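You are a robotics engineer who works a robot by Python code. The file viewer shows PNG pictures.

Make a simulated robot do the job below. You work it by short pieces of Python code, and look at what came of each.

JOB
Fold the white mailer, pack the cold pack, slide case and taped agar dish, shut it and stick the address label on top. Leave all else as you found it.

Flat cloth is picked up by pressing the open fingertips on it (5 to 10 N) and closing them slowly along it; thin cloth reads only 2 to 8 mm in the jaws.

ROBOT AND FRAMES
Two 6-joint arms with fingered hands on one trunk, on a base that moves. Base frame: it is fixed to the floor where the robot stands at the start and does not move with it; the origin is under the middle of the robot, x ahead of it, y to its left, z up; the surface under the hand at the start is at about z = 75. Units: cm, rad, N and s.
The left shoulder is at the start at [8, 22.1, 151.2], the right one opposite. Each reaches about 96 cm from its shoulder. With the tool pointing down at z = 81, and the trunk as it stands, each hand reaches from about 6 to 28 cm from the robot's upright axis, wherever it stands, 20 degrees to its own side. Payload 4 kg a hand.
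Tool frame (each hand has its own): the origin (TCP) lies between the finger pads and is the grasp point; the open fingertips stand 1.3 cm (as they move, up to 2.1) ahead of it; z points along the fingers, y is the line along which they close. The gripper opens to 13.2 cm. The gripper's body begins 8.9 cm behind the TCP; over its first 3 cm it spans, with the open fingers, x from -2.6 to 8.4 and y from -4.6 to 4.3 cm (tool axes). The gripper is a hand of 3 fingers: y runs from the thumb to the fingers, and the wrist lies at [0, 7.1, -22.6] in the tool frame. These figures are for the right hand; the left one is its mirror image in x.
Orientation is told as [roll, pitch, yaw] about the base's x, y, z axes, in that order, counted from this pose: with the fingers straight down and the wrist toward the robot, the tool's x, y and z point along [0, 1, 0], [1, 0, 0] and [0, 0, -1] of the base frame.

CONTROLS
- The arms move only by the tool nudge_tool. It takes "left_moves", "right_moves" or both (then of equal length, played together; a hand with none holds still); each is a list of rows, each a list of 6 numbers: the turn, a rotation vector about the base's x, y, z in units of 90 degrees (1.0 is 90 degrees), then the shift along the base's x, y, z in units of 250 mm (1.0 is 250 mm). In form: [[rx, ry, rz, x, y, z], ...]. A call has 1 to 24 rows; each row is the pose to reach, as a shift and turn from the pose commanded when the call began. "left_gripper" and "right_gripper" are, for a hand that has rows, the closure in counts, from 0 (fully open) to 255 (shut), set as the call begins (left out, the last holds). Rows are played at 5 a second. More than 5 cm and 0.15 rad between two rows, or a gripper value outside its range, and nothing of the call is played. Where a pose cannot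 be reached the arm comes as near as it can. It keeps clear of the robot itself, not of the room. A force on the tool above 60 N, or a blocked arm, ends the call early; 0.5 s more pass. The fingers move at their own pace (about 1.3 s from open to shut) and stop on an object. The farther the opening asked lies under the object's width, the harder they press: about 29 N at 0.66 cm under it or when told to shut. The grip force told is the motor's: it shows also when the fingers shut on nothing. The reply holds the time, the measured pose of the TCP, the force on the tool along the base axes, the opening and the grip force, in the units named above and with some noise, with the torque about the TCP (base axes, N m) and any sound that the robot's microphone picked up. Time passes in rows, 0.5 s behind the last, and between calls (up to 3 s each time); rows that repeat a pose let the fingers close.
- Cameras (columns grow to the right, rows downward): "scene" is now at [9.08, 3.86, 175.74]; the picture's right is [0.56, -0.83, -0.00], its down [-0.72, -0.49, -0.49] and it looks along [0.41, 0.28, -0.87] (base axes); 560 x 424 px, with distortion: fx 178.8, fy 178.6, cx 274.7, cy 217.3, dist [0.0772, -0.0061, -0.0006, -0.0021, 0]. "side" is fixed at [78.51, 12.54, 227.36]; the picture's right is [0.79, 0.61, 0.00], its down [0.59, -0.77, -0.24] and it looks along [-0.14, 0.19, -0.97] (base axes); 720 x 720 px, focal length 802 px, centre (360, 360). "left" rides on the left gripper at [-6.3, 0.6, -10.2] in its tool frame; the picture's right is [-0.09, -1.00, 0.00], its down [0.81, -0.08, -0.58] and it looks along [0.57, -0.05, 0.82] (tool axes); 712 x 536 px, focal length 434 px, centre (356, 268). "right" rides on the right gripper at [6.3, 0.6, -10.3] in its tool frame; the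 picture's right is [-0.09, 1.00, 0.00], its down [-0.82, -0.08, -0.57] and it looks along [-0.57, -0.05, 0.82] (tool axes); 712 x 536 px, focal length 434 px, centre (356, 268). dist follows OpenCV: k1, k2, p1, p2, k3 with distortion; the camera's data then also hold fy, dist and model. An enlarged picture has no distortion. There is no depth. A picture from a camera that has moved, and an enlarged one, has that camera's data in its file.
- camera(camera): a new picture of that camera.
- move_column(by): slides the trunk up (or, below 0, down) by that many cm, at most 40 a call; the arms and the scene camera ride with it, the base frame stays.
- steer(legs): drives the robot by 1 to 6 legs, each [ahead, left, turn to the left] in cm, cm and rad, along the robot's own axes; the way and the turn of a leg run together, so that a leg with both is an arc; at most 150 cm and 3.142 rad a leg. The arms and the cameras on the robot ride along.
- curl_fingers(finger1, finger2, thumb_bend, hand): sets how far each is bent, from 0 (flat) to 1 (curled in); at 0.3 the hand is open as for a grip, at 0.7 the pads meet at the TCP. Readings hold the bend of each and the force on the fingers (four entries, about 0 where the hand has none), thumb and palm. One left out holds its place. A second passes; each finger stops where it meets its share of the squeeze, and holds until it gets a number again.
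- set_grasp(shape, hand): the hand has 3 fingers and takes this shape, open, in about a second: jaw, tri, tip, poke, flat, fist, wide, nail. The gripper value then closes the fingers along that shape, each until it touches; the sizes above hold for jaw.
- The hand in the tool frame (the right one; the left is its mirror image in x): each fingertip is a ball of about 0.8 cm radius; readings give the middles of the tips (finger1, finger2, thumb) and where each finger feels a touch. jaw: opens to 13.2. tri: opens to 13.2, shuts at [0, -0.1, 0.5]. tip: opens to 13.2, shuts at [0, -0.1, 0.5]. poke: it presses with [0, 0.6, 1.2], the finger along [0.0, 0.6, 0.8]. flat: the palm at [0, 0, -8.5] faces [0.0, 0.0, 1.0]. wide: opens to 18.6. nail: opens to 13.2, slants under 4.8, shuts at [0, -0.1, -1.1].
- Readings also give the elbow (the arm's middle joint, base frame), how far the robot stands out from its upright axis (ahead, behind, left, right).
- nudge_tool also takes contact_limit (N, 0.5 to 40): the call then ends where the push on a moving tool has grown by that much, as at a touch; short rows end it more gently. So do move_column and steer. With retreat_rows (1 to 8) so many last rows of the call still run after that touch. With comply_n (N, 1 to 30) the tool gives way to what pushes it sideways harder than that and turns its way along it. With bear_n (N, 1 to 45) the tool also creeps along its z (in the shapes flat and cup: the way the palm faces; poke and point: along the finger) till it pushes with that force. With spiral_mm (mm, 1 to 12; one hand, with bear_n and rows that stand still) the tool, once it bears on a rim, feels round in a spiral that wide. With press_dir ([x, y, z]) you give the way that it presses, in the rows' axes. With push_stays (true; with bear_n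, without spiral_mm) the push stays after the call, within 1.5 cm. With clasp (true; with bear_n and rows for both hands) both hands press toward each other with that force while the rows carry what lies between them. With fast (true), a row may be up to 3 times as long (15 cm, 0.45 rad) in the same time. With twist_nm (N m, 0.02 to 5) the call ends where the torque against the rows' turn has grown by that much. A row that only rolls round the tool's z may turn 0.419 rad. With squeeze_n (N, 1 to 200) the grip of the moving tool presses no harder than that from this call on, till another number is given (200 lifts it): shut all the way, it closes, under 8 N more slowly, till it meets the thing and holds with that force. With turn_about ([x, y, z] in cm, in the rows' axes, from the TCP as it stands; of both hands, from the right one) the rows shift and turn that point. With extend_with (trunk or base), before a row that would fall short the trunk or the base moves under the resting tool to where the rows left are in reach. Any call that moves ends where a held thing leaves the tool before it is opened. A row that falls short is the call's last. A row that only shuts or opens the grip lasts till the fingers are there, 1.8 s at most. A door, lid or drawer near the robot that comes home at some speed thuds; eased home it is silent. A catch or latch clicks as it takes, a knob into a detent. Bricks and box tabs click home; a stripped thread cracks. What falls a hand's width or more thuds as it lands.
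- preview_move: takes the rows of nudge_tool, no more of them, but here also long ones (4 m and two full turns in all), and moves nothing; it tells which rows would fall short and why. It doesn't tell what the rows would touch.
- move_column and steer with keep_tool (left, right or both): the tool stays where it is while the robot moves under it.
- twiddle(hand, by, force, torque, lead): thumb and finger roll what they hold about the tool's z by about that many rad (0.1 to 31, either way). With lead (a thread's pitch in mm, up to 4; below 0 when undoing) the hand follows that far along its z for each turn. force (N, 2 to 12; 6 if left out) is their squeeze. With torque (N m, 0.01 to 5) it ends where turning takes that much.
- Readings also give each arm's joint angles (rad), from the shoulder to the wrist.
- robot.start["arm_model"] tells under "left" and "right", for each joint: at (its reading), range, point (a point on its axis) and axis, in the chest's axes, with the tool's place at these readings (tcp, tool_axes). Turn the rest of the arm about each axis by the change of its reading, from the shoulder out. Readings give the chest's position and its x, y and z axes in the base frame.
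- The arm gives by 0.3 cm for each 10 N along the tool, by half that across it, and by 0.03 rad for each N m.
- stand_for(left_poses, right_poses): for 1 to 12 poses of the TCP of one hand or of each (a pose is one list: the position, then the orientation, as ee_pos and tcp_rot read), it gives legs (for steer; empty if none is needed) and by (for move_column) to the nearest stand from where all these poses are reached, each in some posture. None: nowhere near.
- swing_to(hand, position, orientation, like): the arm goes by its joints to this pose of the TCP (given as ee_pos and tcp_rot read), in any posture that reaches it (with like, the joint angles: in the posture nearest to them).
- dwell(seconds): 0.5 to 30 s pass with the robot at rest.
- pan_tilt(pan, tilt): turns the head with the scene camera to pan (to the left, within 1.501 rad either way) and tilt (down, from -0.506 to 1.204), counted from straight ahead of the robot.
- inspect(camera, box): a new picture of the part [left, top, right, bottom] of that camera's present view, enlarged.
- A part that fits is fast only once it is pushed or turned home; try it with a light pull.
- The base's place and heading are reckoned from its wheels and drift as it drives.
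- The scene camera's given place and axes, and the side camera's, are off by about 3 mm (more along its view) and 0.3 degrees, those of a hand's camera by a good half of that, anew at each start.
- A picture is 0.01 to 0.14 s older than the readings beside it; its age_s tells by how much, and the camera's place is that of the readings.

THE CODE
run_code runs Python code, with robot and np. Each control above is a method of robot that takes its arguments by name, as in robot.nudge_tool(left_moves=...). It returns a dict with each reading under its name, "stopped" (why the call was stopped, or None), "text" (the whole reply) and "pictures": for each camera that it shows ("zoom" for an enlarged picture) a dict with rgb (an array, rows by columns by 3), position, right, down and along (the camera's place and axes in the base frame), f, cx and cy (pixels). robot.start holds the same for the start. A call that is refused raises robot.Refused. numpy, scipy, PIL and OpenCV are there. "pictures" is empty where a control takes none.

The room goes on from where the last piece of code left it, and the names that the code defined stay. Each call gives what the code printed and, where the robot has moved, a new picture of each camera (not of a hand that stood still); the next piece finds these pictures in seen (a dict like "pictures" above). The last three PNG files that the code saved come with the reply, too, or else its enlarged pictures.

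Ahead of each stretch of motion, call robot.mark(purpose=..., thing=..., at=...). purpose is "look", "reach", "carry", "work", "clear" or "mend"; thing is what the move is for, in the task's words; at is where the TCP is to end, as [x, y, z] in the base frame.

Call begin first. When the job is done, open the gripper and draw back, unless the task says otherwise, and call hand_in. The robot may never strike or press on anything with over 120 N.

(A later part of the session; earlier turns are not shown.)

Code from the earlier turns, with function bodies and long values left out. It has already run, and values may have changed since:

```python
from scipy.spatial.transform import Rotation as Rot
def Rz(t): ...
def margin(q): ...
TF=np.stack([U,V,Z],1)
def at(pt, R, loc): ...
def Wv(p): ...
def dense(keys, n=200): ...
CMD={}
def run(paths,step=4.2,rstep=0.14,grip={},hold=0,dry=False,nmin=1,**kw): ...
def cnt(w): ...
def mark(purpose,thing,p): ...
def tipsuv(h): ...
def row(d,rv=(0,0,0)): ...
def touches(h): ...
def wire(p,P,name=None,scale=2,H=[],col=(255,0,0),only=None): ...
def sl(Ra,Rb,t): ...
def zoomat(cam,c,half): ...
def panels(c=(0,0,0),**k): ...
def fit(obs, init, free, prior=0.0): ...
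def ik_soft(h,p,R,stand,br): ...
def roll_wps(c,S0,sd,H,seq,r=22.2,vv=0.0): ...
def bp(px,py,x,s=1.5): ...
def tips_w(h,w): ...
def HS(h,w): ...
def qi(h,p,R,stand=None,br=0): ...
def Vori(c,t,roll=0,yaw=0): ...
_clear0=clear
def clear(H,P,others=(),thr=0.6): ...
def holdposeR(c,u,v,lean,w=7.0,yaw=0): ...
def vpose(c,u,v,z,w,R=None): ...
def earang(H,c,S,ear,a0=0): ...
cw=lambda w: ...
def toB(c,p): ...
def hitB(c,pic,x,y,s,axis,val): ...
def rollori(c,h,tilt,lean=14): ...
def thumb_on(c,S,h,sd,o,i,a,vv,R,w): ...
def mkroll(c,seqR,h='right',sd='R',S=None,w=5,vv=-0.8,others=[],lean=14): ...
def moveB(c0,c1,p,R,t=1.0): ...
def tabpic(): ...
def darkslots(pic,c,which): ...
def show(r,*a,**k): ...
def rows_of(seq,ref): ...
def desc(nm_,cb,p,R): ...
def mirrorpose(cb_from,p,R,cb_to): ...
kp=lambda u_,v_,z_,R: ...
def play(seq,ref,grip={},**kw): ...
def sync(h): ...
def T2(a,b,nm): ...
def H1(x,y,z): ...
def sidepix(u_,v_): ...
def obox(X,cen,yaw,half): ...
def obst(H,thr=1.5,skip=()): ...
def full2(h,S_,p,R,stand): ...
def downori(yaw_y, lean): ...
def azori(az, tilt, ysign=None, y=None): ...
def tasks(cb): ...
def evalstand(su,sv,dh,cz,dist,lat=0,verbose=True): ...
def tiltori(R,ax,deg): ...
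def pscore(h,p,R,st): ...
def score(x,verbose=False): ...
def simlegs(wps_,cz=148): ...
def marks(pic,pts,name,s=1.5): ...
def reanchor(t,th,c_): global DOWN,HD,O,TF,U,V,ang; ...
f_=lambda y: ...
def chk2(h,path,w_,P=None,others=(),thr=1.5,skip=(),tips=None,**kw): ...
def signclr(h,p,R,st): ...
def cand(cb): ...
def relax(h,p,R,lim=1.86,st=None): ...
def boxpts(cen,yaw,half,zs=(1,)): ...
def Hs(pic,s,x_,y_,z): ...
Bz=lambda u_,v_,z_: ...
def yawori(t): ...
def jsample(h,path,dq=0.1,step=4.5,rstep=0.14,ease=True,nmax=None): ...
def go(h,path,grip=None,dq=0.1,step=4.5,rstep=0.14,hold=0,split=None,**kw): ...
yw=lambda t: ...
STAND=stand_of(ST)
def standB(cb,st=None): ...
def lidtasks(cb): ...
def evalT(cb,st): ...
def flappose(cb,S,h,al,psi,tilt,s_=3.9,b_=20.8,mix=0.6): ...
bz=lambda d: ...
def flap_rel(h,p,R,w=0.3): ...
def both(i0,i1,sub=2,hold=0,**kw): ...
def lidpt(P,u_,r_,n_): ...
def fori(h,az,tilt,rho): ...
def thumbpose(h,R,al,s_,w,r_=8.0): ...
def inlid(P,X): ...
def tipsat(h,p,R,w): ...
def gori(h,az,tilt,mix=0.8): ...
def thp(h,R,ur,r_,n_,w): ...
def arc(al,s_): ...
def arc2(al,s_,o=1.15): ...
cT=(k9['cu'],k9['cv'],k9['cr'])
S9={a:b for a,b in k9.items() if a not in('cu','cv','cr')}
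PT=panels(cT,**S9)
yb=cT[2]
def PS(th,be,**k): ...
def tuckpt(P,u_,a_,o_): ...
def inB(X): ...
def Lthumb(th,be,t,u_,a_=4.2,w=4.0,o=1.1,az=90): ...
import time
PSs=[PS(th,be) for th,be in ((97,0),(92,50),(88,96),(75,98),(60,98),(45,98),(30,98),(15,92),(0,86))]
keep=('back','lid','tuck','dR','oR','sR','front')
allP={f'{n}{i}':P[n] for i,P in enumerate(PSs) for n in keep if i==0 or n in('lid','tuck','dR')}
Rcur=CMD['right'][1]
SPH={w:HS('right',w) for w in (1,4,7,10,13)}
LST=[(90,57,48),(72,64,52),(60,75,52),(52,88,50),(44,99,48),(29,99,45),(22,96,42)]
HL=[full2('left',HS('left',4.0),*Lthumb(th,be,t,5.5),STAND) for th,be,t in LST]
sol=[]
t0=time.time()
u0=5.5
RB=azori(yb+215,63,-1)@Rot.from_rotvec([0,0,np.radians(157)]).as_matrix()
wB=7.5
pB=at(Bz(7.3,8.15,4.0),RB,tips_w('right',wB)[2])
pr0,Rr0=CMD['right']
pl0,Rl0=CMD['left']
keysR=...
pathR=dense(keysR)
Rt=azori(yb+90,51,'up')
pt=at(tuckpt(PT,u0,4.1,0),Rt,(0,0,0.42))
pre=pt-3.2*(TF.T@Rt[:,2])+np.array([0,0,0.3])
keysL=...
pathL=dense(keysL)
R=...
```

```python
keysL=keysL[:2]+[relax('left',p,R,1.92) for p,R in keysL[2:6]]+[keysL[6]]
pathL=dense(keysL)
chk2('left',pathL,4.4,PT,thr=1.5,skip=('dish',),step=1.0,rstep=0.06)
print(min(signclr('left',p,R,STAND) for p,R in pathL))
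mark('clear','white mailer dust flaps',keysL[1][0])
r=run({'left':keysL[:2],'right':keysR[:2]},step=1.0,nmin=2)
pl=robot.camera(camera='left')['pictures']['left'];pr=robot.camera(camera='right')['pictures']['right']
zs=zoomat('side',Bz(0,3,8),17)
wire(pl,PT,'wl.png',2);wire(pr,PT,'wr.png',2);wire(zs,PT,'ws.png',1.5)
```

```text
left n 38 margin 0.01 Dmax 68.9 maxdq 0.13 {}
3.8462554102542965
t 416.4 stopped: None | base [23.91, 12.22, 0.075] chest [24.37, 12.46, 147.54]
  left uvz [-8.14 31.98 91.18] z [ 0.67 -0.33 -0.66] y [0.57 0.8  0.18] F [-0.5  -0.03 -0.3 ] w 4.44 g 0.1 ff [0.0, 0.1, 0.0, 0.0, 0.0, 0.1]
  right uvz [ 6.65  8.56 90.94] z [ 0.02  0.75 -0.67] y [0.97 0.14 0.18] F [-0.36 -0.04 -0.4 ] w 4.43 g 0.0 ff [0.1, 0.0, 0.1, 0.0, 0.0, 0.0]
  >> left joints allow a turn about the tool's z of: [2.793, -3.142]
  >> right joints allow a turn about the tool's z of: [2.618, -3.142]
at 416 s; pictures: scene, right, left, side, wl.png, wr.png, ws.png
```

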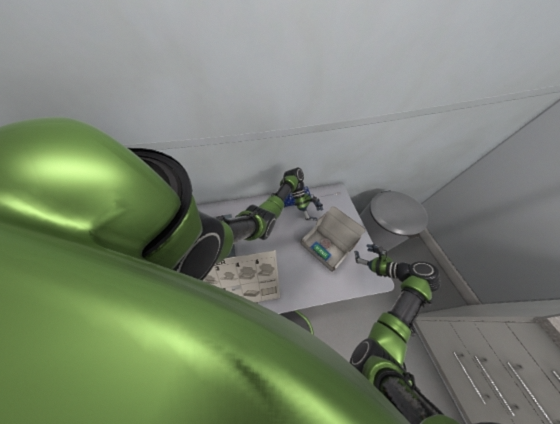

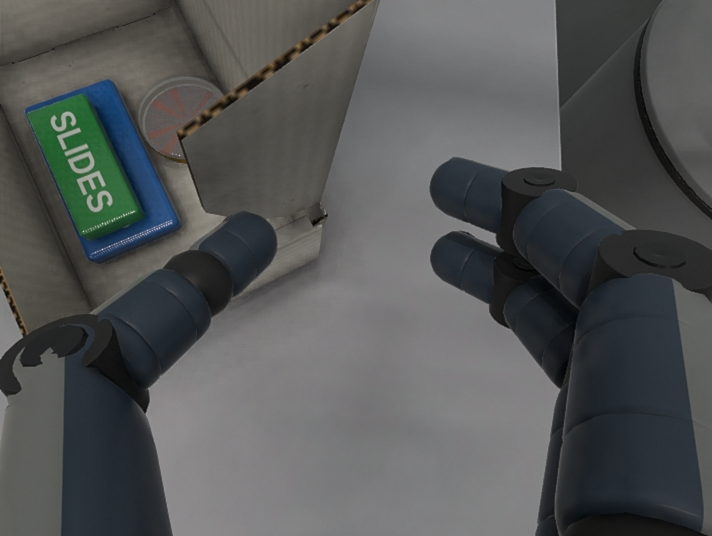

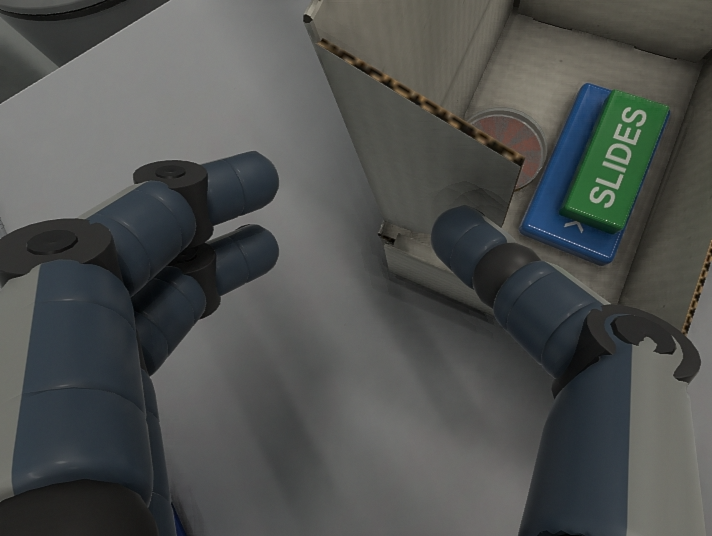

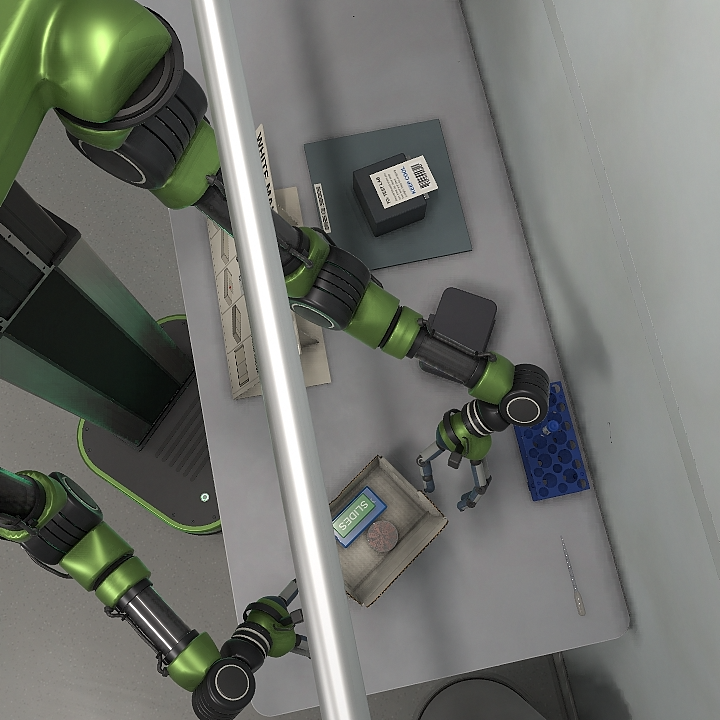

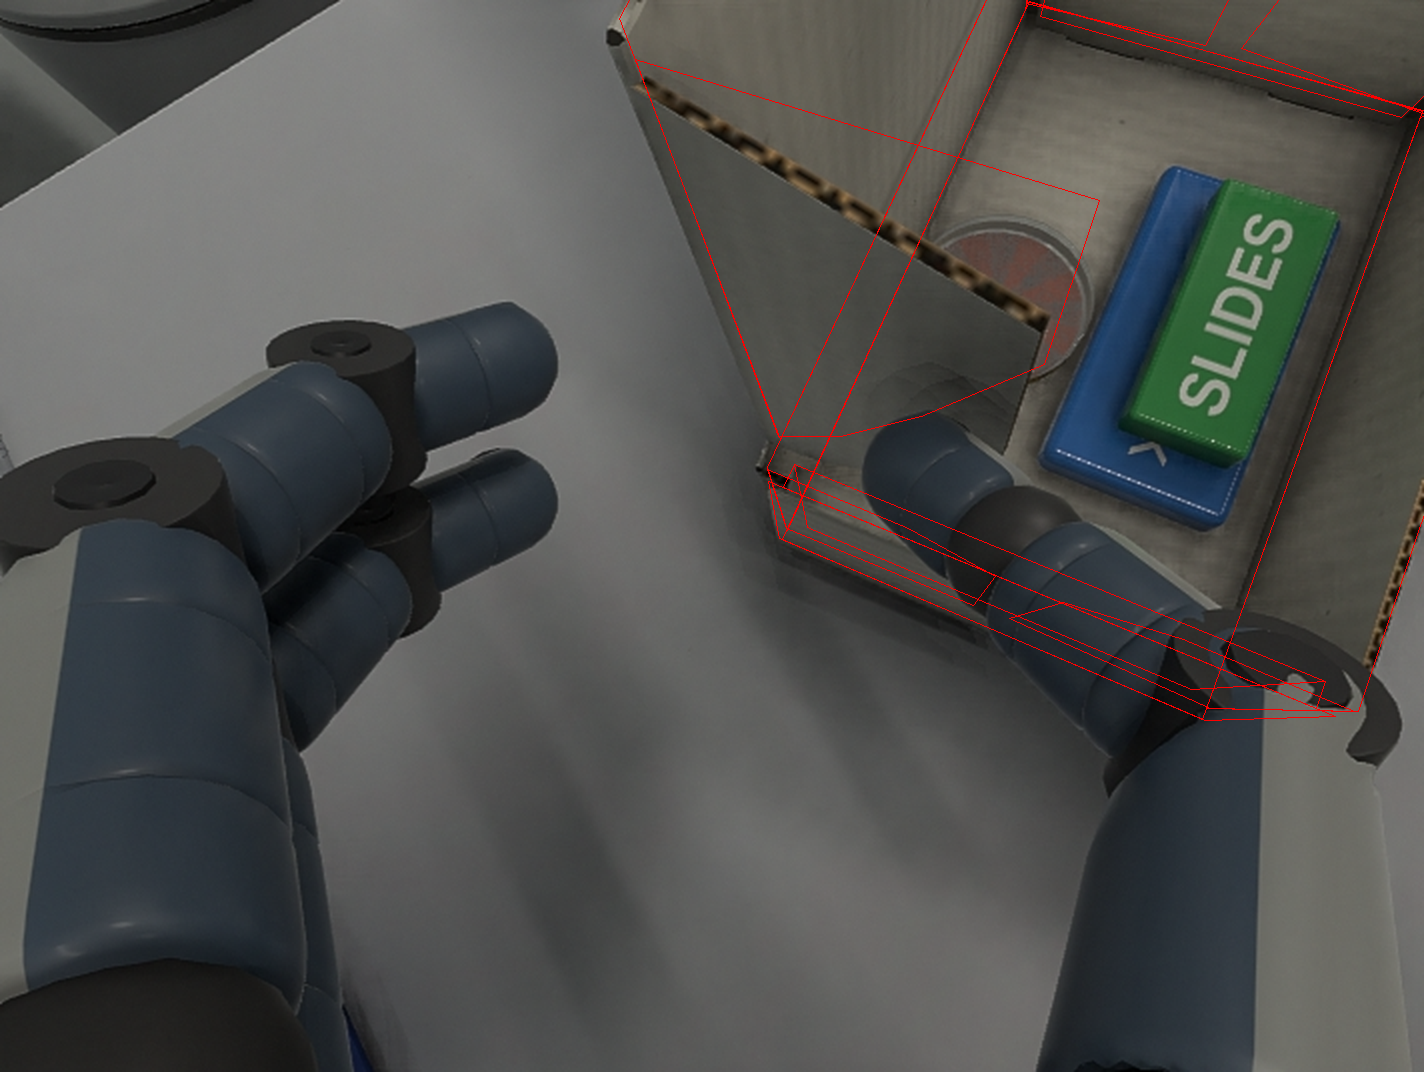

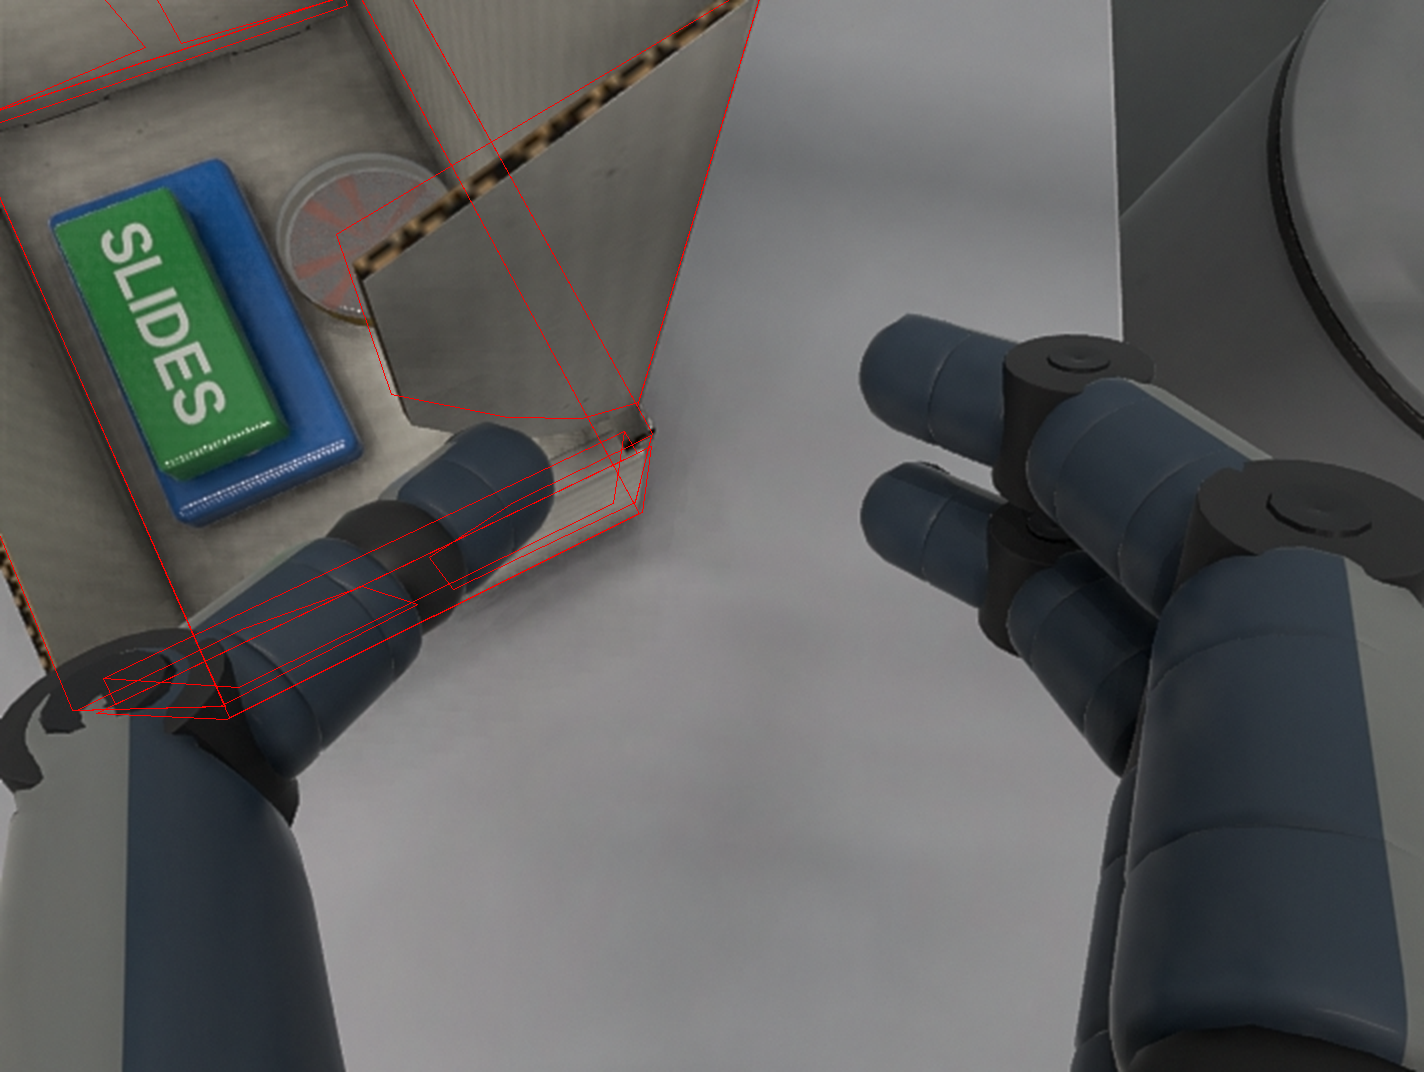

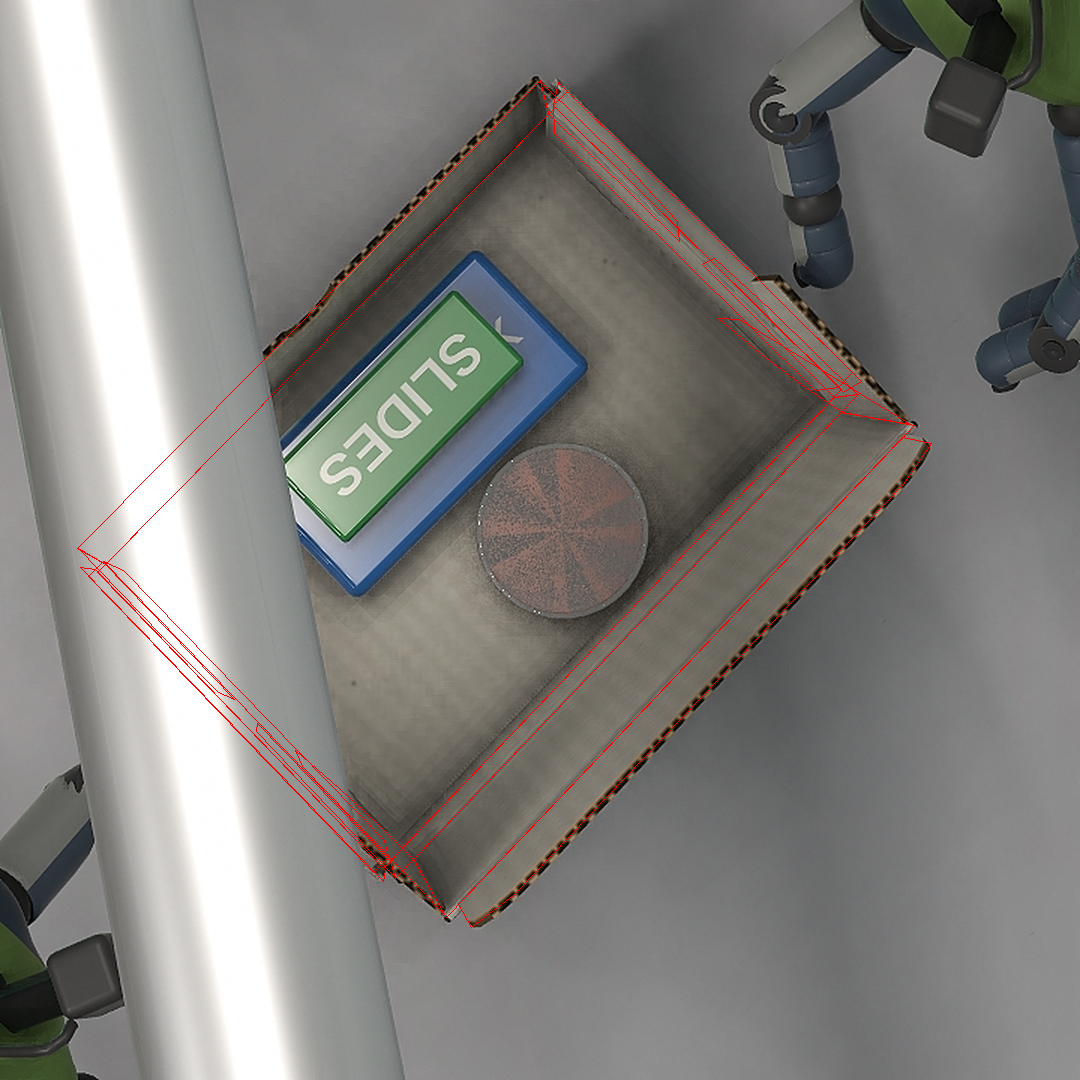

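```python
init=dict(S9);init.update(cu=cT[0],cv=cT[1],cr=cT[2],dL=85,dR=84)
obs=[(pl,2,'dL',-15.3,23.4,1046,320),(pl,2,'lid',-9.7,26.1,620,32),(pl,2,'back',-10.5,13.1,768,455),
     (pr,2,'dR',15.3,23.4,358,268),(pr,2,'dR',15.3,18.8,408,416),(pr,2,'back',10.5,13.1,650,428),
     (zs,1.5,'front',-10.5,-13.1,537,79),(zs,1.5,'dL',-15.3,23.4,778,278),(zs,1.5,'dL',-15.3,18.8,754,279),(zs,1.5,'lid',-9.7,26.1,912,428),(zs,1.5,'lid',9.7,26.1,452,914),(zs,1.5,'tuck',9.2,30.6,473,924),(zs,1.5,'tuck',-9.2,30.6,927,444)]
k9,P9=fit(obs,init,['cu','cv','cr','lid','dL','dR'])
z1=zoomat('right',Bz(10,6,8),4);z2=zoomat('left',Bz(-10,6,8),4)
wire(z1,P9,'z1.png',1.6,only=('dR','lid','back','iR','sR','oR'));wire(z2,P9,'z2.png',1.6,only=('dL','lid','back','iL','sL','oL'))
z3=zoomat('side',Bz(-10,4,10),6);wire(z3,P9,'z3.png',1.5,only=('dL','lid','back','iL','sL','oL'))
```

```text
{'front': 84.7, 'back': 87.2, 'lid': -3.32, 'eFR': 90.0, 'eBR': 90.0, 'oR': 90.0, 'iR': 180.0, 'eFL': 90.0, 'eBL': 90.0, 'dR': 84.14, 'oL': 90.0, 'iL': 180.0, 'dL': 84.26, 'cu': -5.73, 'cv': 17.43, 'cr': -56.8} res [0.13 0.15 0.33 0.03 0.02 0.13 0.15 0.03 0.06 0.09 0.16 0.09 0.11]
at 416 s; pictures: z1.png, z2.png, z3.png
```

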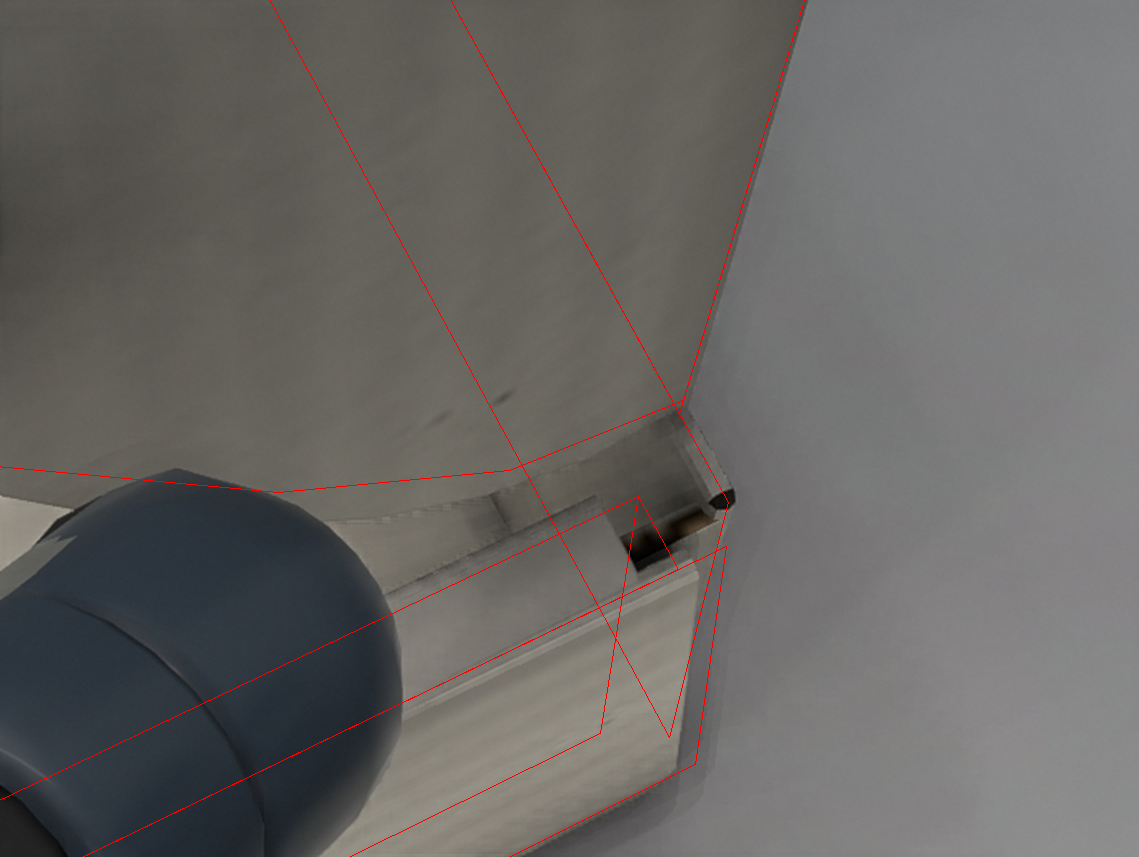

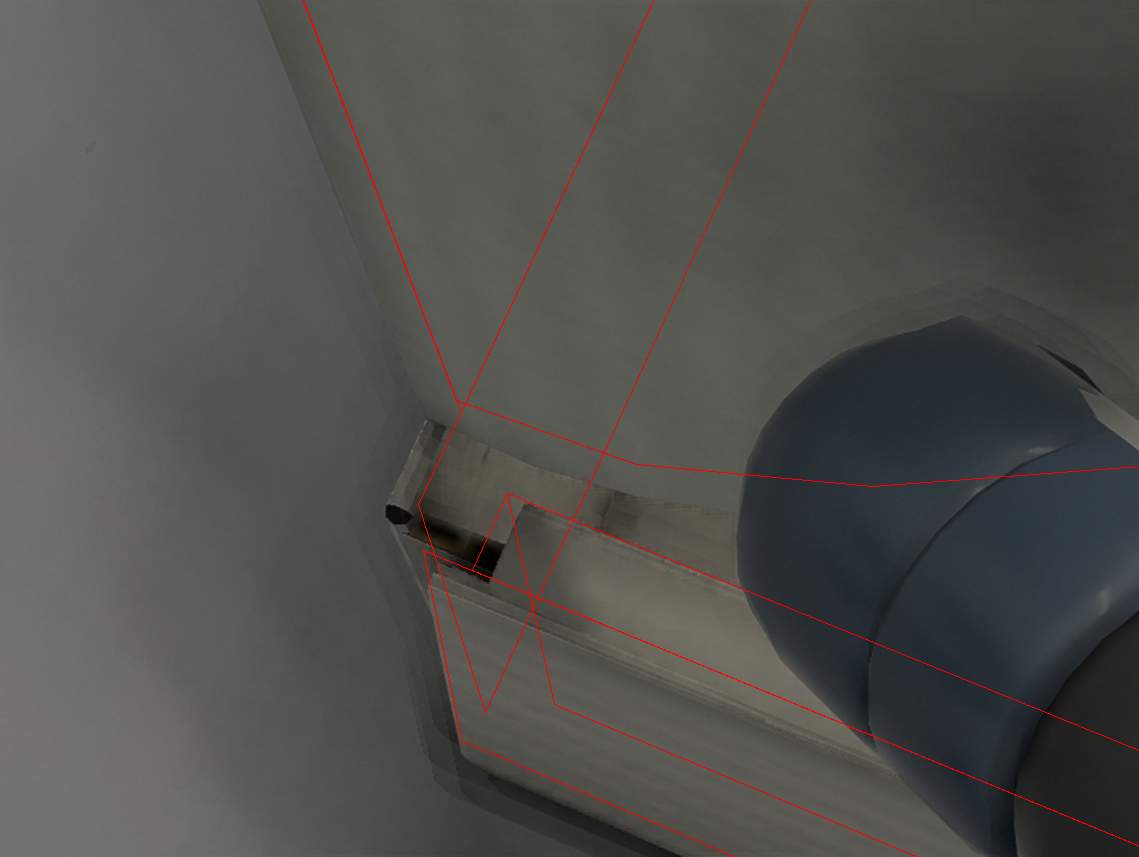

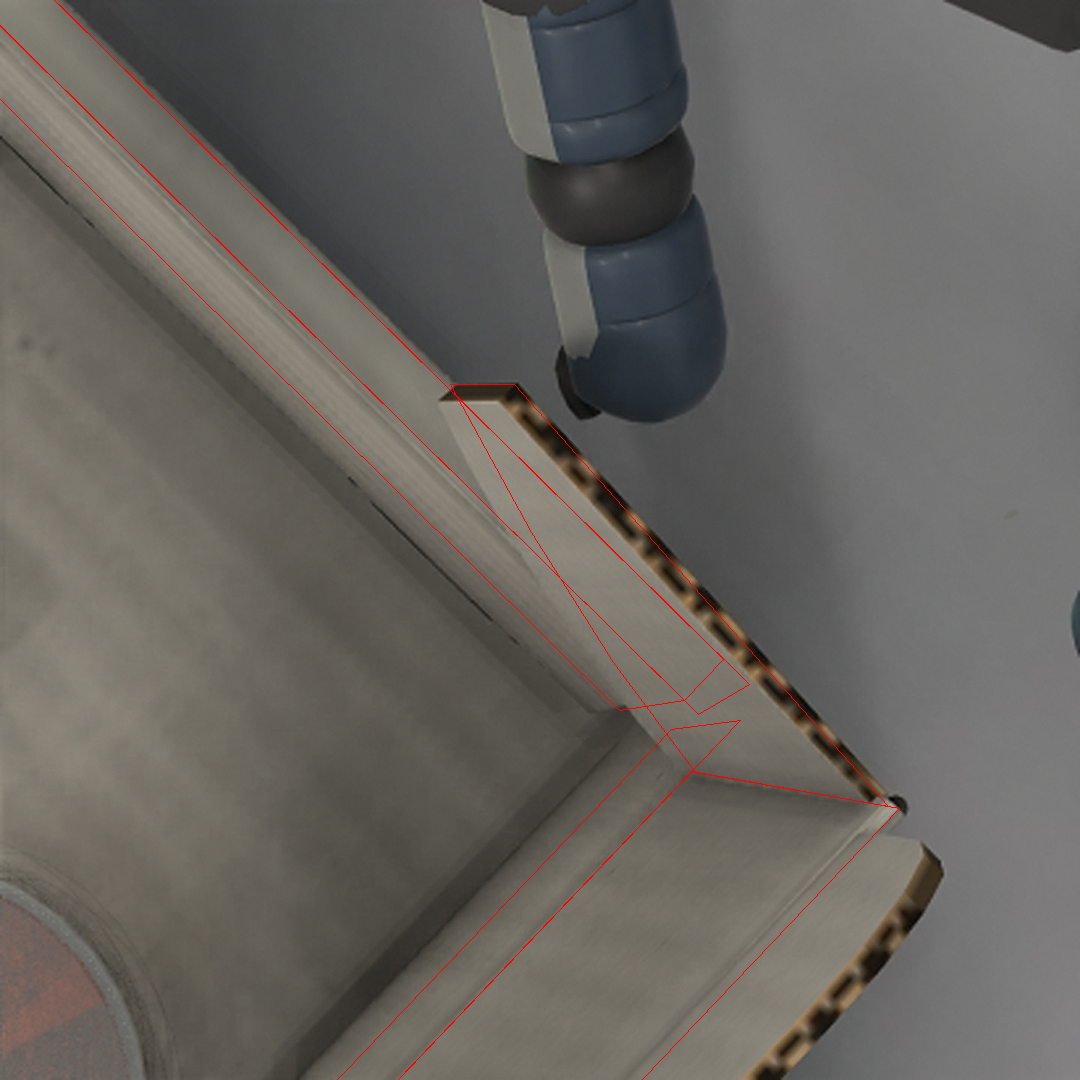

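```python
cT=(k9['cu'],k9['cv'],k9['cr']);S9={a:b for a,b in k9.items() if a not in('cu','cv','cr')};PT=panels(cT,**S9);yb=cT[2]
kL=[CMD['left']]+[relax('left',p,R,1.87) for p,R in keysL[2:5]]+[keysL[5]]
kR=[CMD['right']]+keysR[2:]
pathL=dense(kL);pathR=dense(kR)
chk2('left',pathL,4.4,PT,thr=1.5,skip=('dish',),step=1.0,rstep=0.06);print(min(signclr('left',p,R,STAND) for p,R in pathL))
chk2('right',pathR,wB,PT,thr=1.5,skip=('dish',),step=1.0,rstep=0.06)
sL=jsample('left',pathL,0.075,3.5,0.14);sR=jsample('right',pathR,0.05,2.5,0.11);print(len(sL),len(sR))
n=max(len(sL),len(sR));sL+=[sL[-1]]*(n-len(sL));sR+=[sR[-1]]*(n-len(sR))
t=robot.preview_move(left_moves=rows_of(sL,kL[0]),right_moves=rows_of(sR,kR[0]))['text'] if n<=24 else 'long'
print(t[-300:])
```

```text
left n 33 margin 0.00 Dmax 68.1 maxdq 0.11 {}
3.764915151674951
right n 38 margin 0.19 Dmax 69.6 maxdq 0.06 {}
24 23
every row is in reach
left fingertips at the last pose, as now bent (base frame): [[85.1, 9.8, 103.5], [85.3, 12.2, 103.5], [80.7, 11.5, 99.4]]
right fingertips at the last pose, as now bent (base frame): [[80.8, 2.3, 77.8], [79.1, 3.6, 78.8], [83.9, 7.4, 79.5]]
at 416 s; pictures: scene, side
```

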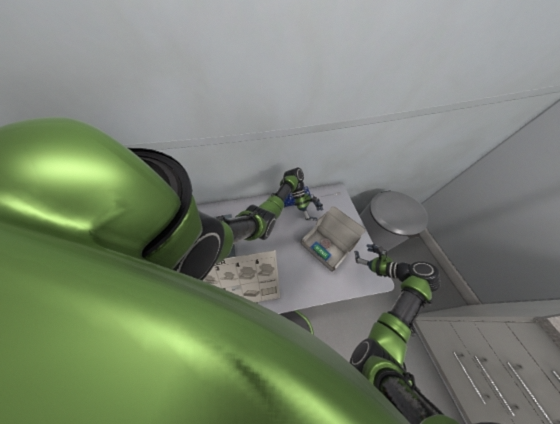

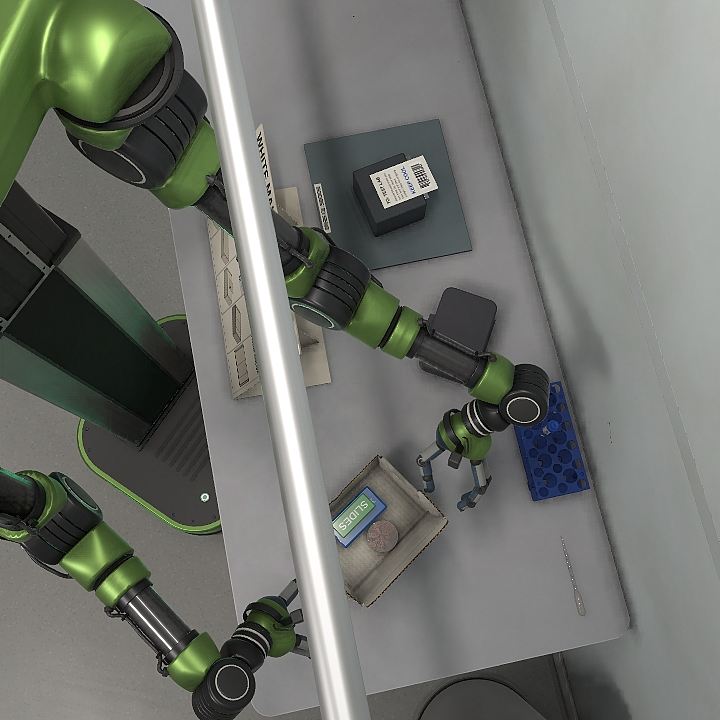

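```python
mark('reach','white mailer tuck flap',kL[-1][0])
r=play({'left':sL,'right':sR},{'left':kL[0],'right':kR[0]},{'right':cnt(wB)},squeeze_n=200)
touches('left');touches('right')
print(inB(tipsuv('left')),inB(tipsuv('right')))
pl=robot.camera(camera='left')['pictures']['left'];pr=robot.camera(camera='right')['pictures']['right']
wire(pl,PT,'wl.png',1.5);wire(pr,PT,'wr.png',1.5)
```

```text
t 422.4 stopped: None | base [23.91, 12.22, 0.075] chest [24.25, 12.37, 147.61]
  left uvz [  2.76  16.46 101.69] z [ 0.58  0.37 -0.72] y [0.6  0.41 0.69] F [ 0.12 -0.29  0.1 ] w 4.41 g 0.0 ff [0.1, 0.0, 0.1, 0.0, 0.0, 0.0]
  right uvz [ 6.3  11.05 79.29] z [-0.43  0.17 -0.89] y [-0.02 -0.98 -0.18] F [-0.21  0.09  0.3 ] w 7.46 g 0.1 ff [0.0, 0.0, 0.0, 0.1, 0.0, 0.0]
  >> left joints allow a turn about the tool's z of: [3.316, -2.443]
  >> right joints allow a turn about the tool's z of: [0.698, -0.349]
[[ 6.64  9.02 28.26]
 [ 4.24  9.04 28.12]
 [ 5.55  4.63 24.03]] [[15.86  4.9   2.32]
 [14.86  3.02  3.24]
 [ 8.11  9.02  4.47]]
at 422 s; pictures: scene, right, left, side, wl.png, wr.png
```

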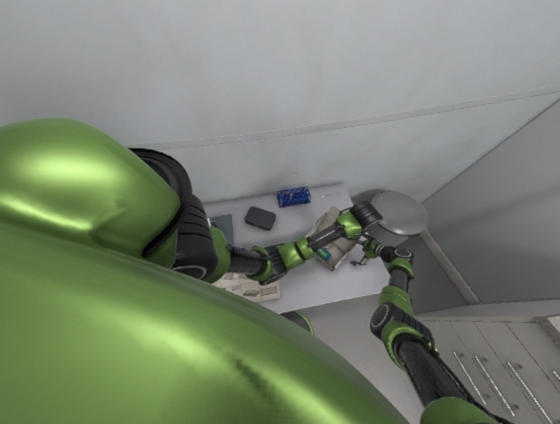

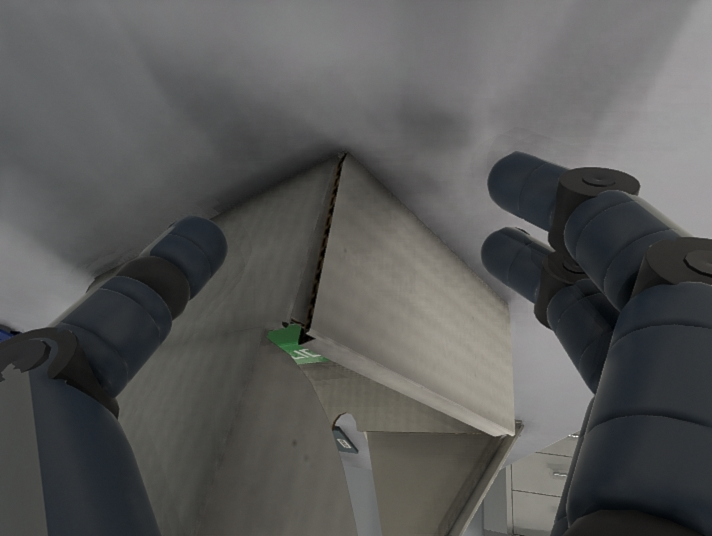

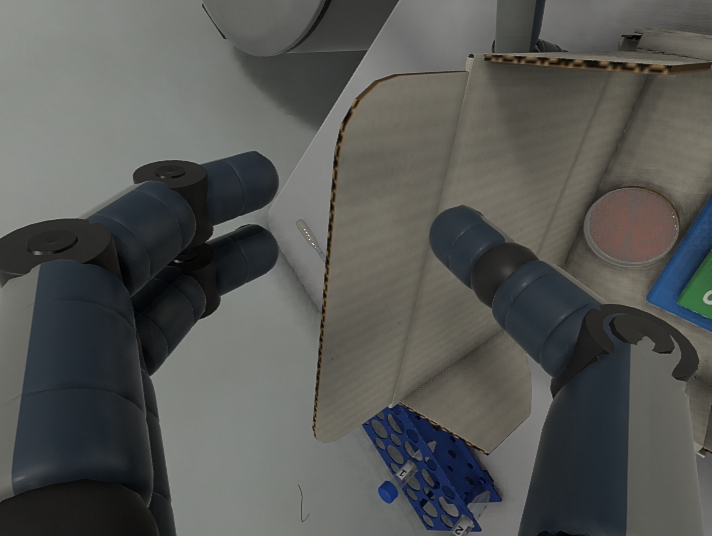

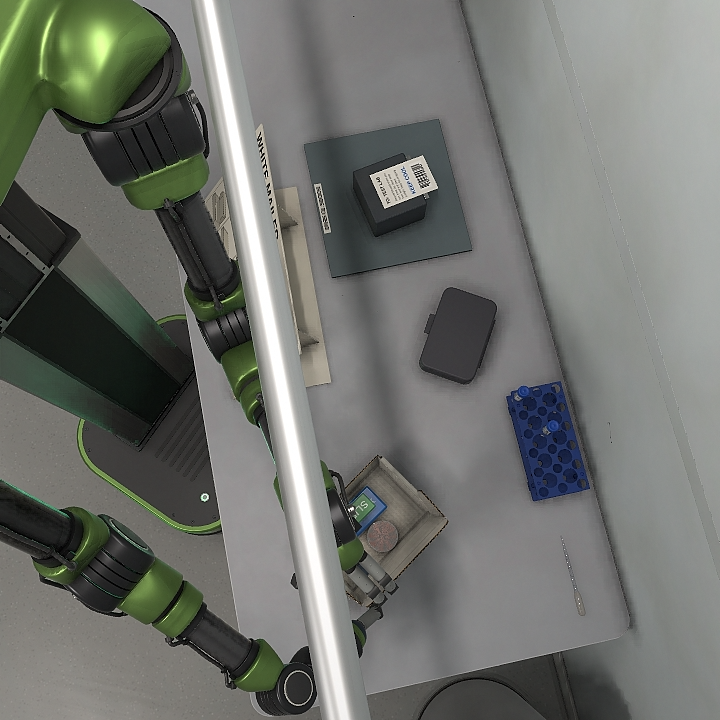

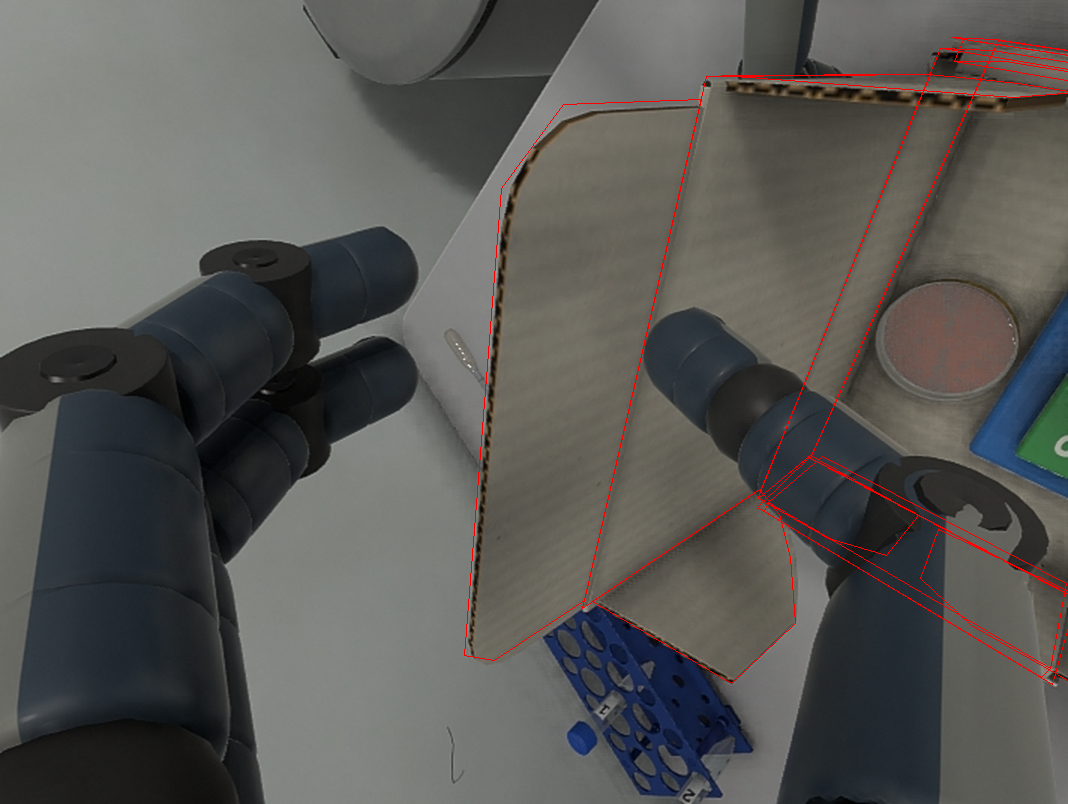

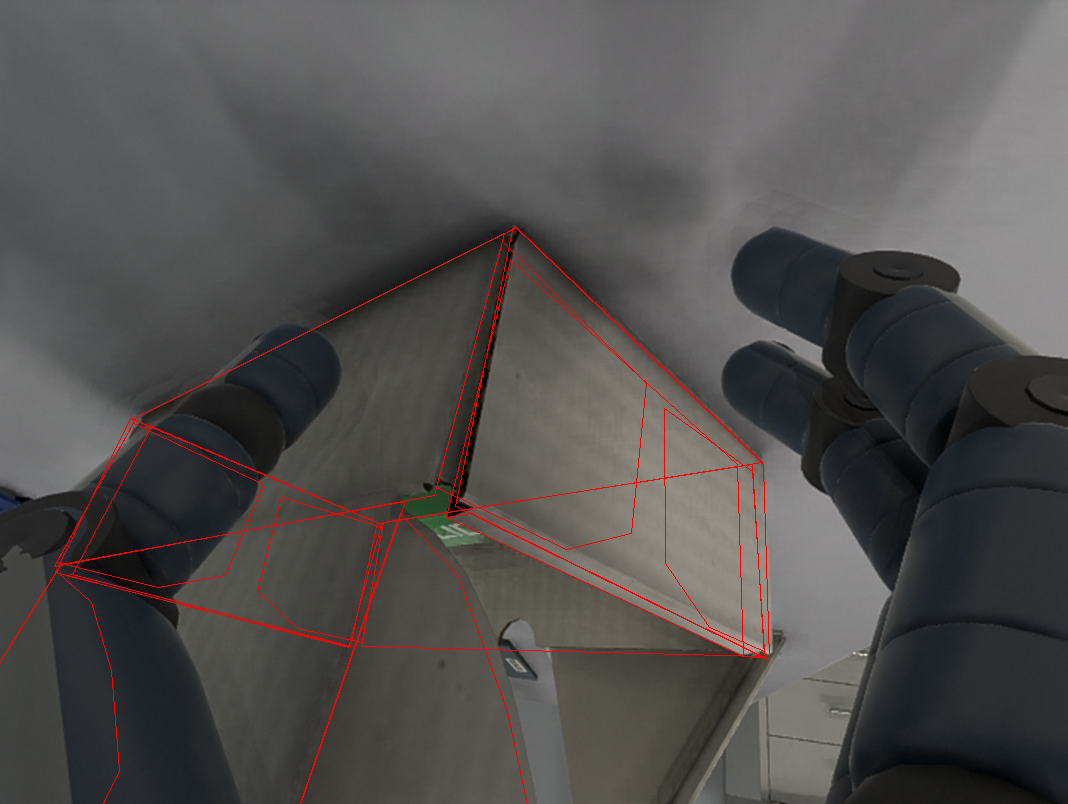

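```python
Rt=azori(yb+90,51,'up');pt=at(tuckpt(PT,u0,3.9,-0.05),Rt,(0,0,0.42))
pB=at(Bz(7.3,8.0,4.0),RB,tips_w('right',wB)[2])
mark('reach','white mailer tuck flap',pt)
r=run({'left':[CMD['left'],(pt,Rt)],'right':[CMD['right'],(pB,RB)]},step=1.2,nmin=3)
touches('left');touches('right');print(inB(tipsuv('left')),inB(tipsuv('right')))
if max(r['left_finger forces'])<1 and not r['stopped']:
    r=robot.nudge_tool(left_moves=[row((0,0,0))],left_gripper=255,squeeze_n=8);show(r);touches('left');touches('right')
    print(inB(tipsuv('left')))
pl=robot.camera(camera='left')['pictures']['left'];pr=robot.camera(camera='right')['pictures']['right']
wire(pl,PT,'wl.png',1.5);wire(pr,PT,'wr.png',1.5)
```

```text
t 423.6 stopped: None | base [23.91, 12.22, 0.075] chest [24.27, 12.36, 147.61]
  left uvz [ 4.41 17.54 98.92] z [ 0.53  0.35 -0.78] y [0.65 0.43 0.63] F [0.56 0.73 0.1 ] w 4.41 g 0.2 ff [0.1, 0.0, 0.0, 0.0, 0.0, 0.0]
  right uvz [ 5.17 11.02 78.77] z [-0.43  0.17 -0.89] y [-0.02 -0.98 -0.18] F [ 0.82 -0.35  0.9 ] w 7.46 g 0.1 ff [0.0, 0.0, 0.0, 0.0, 0.1, 0.1]
  >> left joints allow a turn about the tool's z of: [3.316, -2.618]
  >> right joints allow a turn about the tool's z of: [0.698, -0.524]
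[[ 6.67 11.12 25.28]
 [ 4.27 11.14 25.17]
 [ 5.5   6.43 21.41]] [[15.28  3.94  1.8 ]
 [14.27  2.06  2.72]
 [ 7.53  8.06  3.95]]
t 425.8 stopped: None | base [23.91, 12.22, 0.075] chest [24.27, 12.38, 147.61]
  left uvz [ 4.38 17.52 98.89] z [ 0.53  0.34 -0.78] y [0.65 0.43 0.63] F [-0.12 -1.41  0.1 ] w 0.6 g 8.0 ff [2.8, 2.8, 0.0, 0.0, 5.9, 0.1]
  right uvz [ 5.17 11.02 78.77] z [-0.43  0.17 -0.89] y [-0.02 -0.98 -0.18] F [ 0.31 -0.52  1.  ] w 7.46 g 0.1 ff [0.0, 0.0, 0.0, 0.1, 0.0, 0.1]
  >> left joints allow a turn about the tool's z of: [3.316, -2.618]
   touch left [-1.27  0.62  0.1 ] rel [-0.07 -0.35 -0.42] 0.55 at [ 5.54 16.76 99.21]
   touch left [1.13 0.59 0.11] rel [-0.1  -0.44 -0.41] 0.61 at [ 4.2  18.75 99.17]
   touch left [-0.01 -0.48  0.8 ] rel [-0.02  0.53  0.5 ] 0.73 at [ 4.5  17.58 97.97]
[[ 6.66  9.59 23.85]
 [ 4.23  9.63 23.88]
 [ 5.46  7.91 22.77]]
at 426 s; pictures: scene, right, left, side, wl.png, wr.png
```

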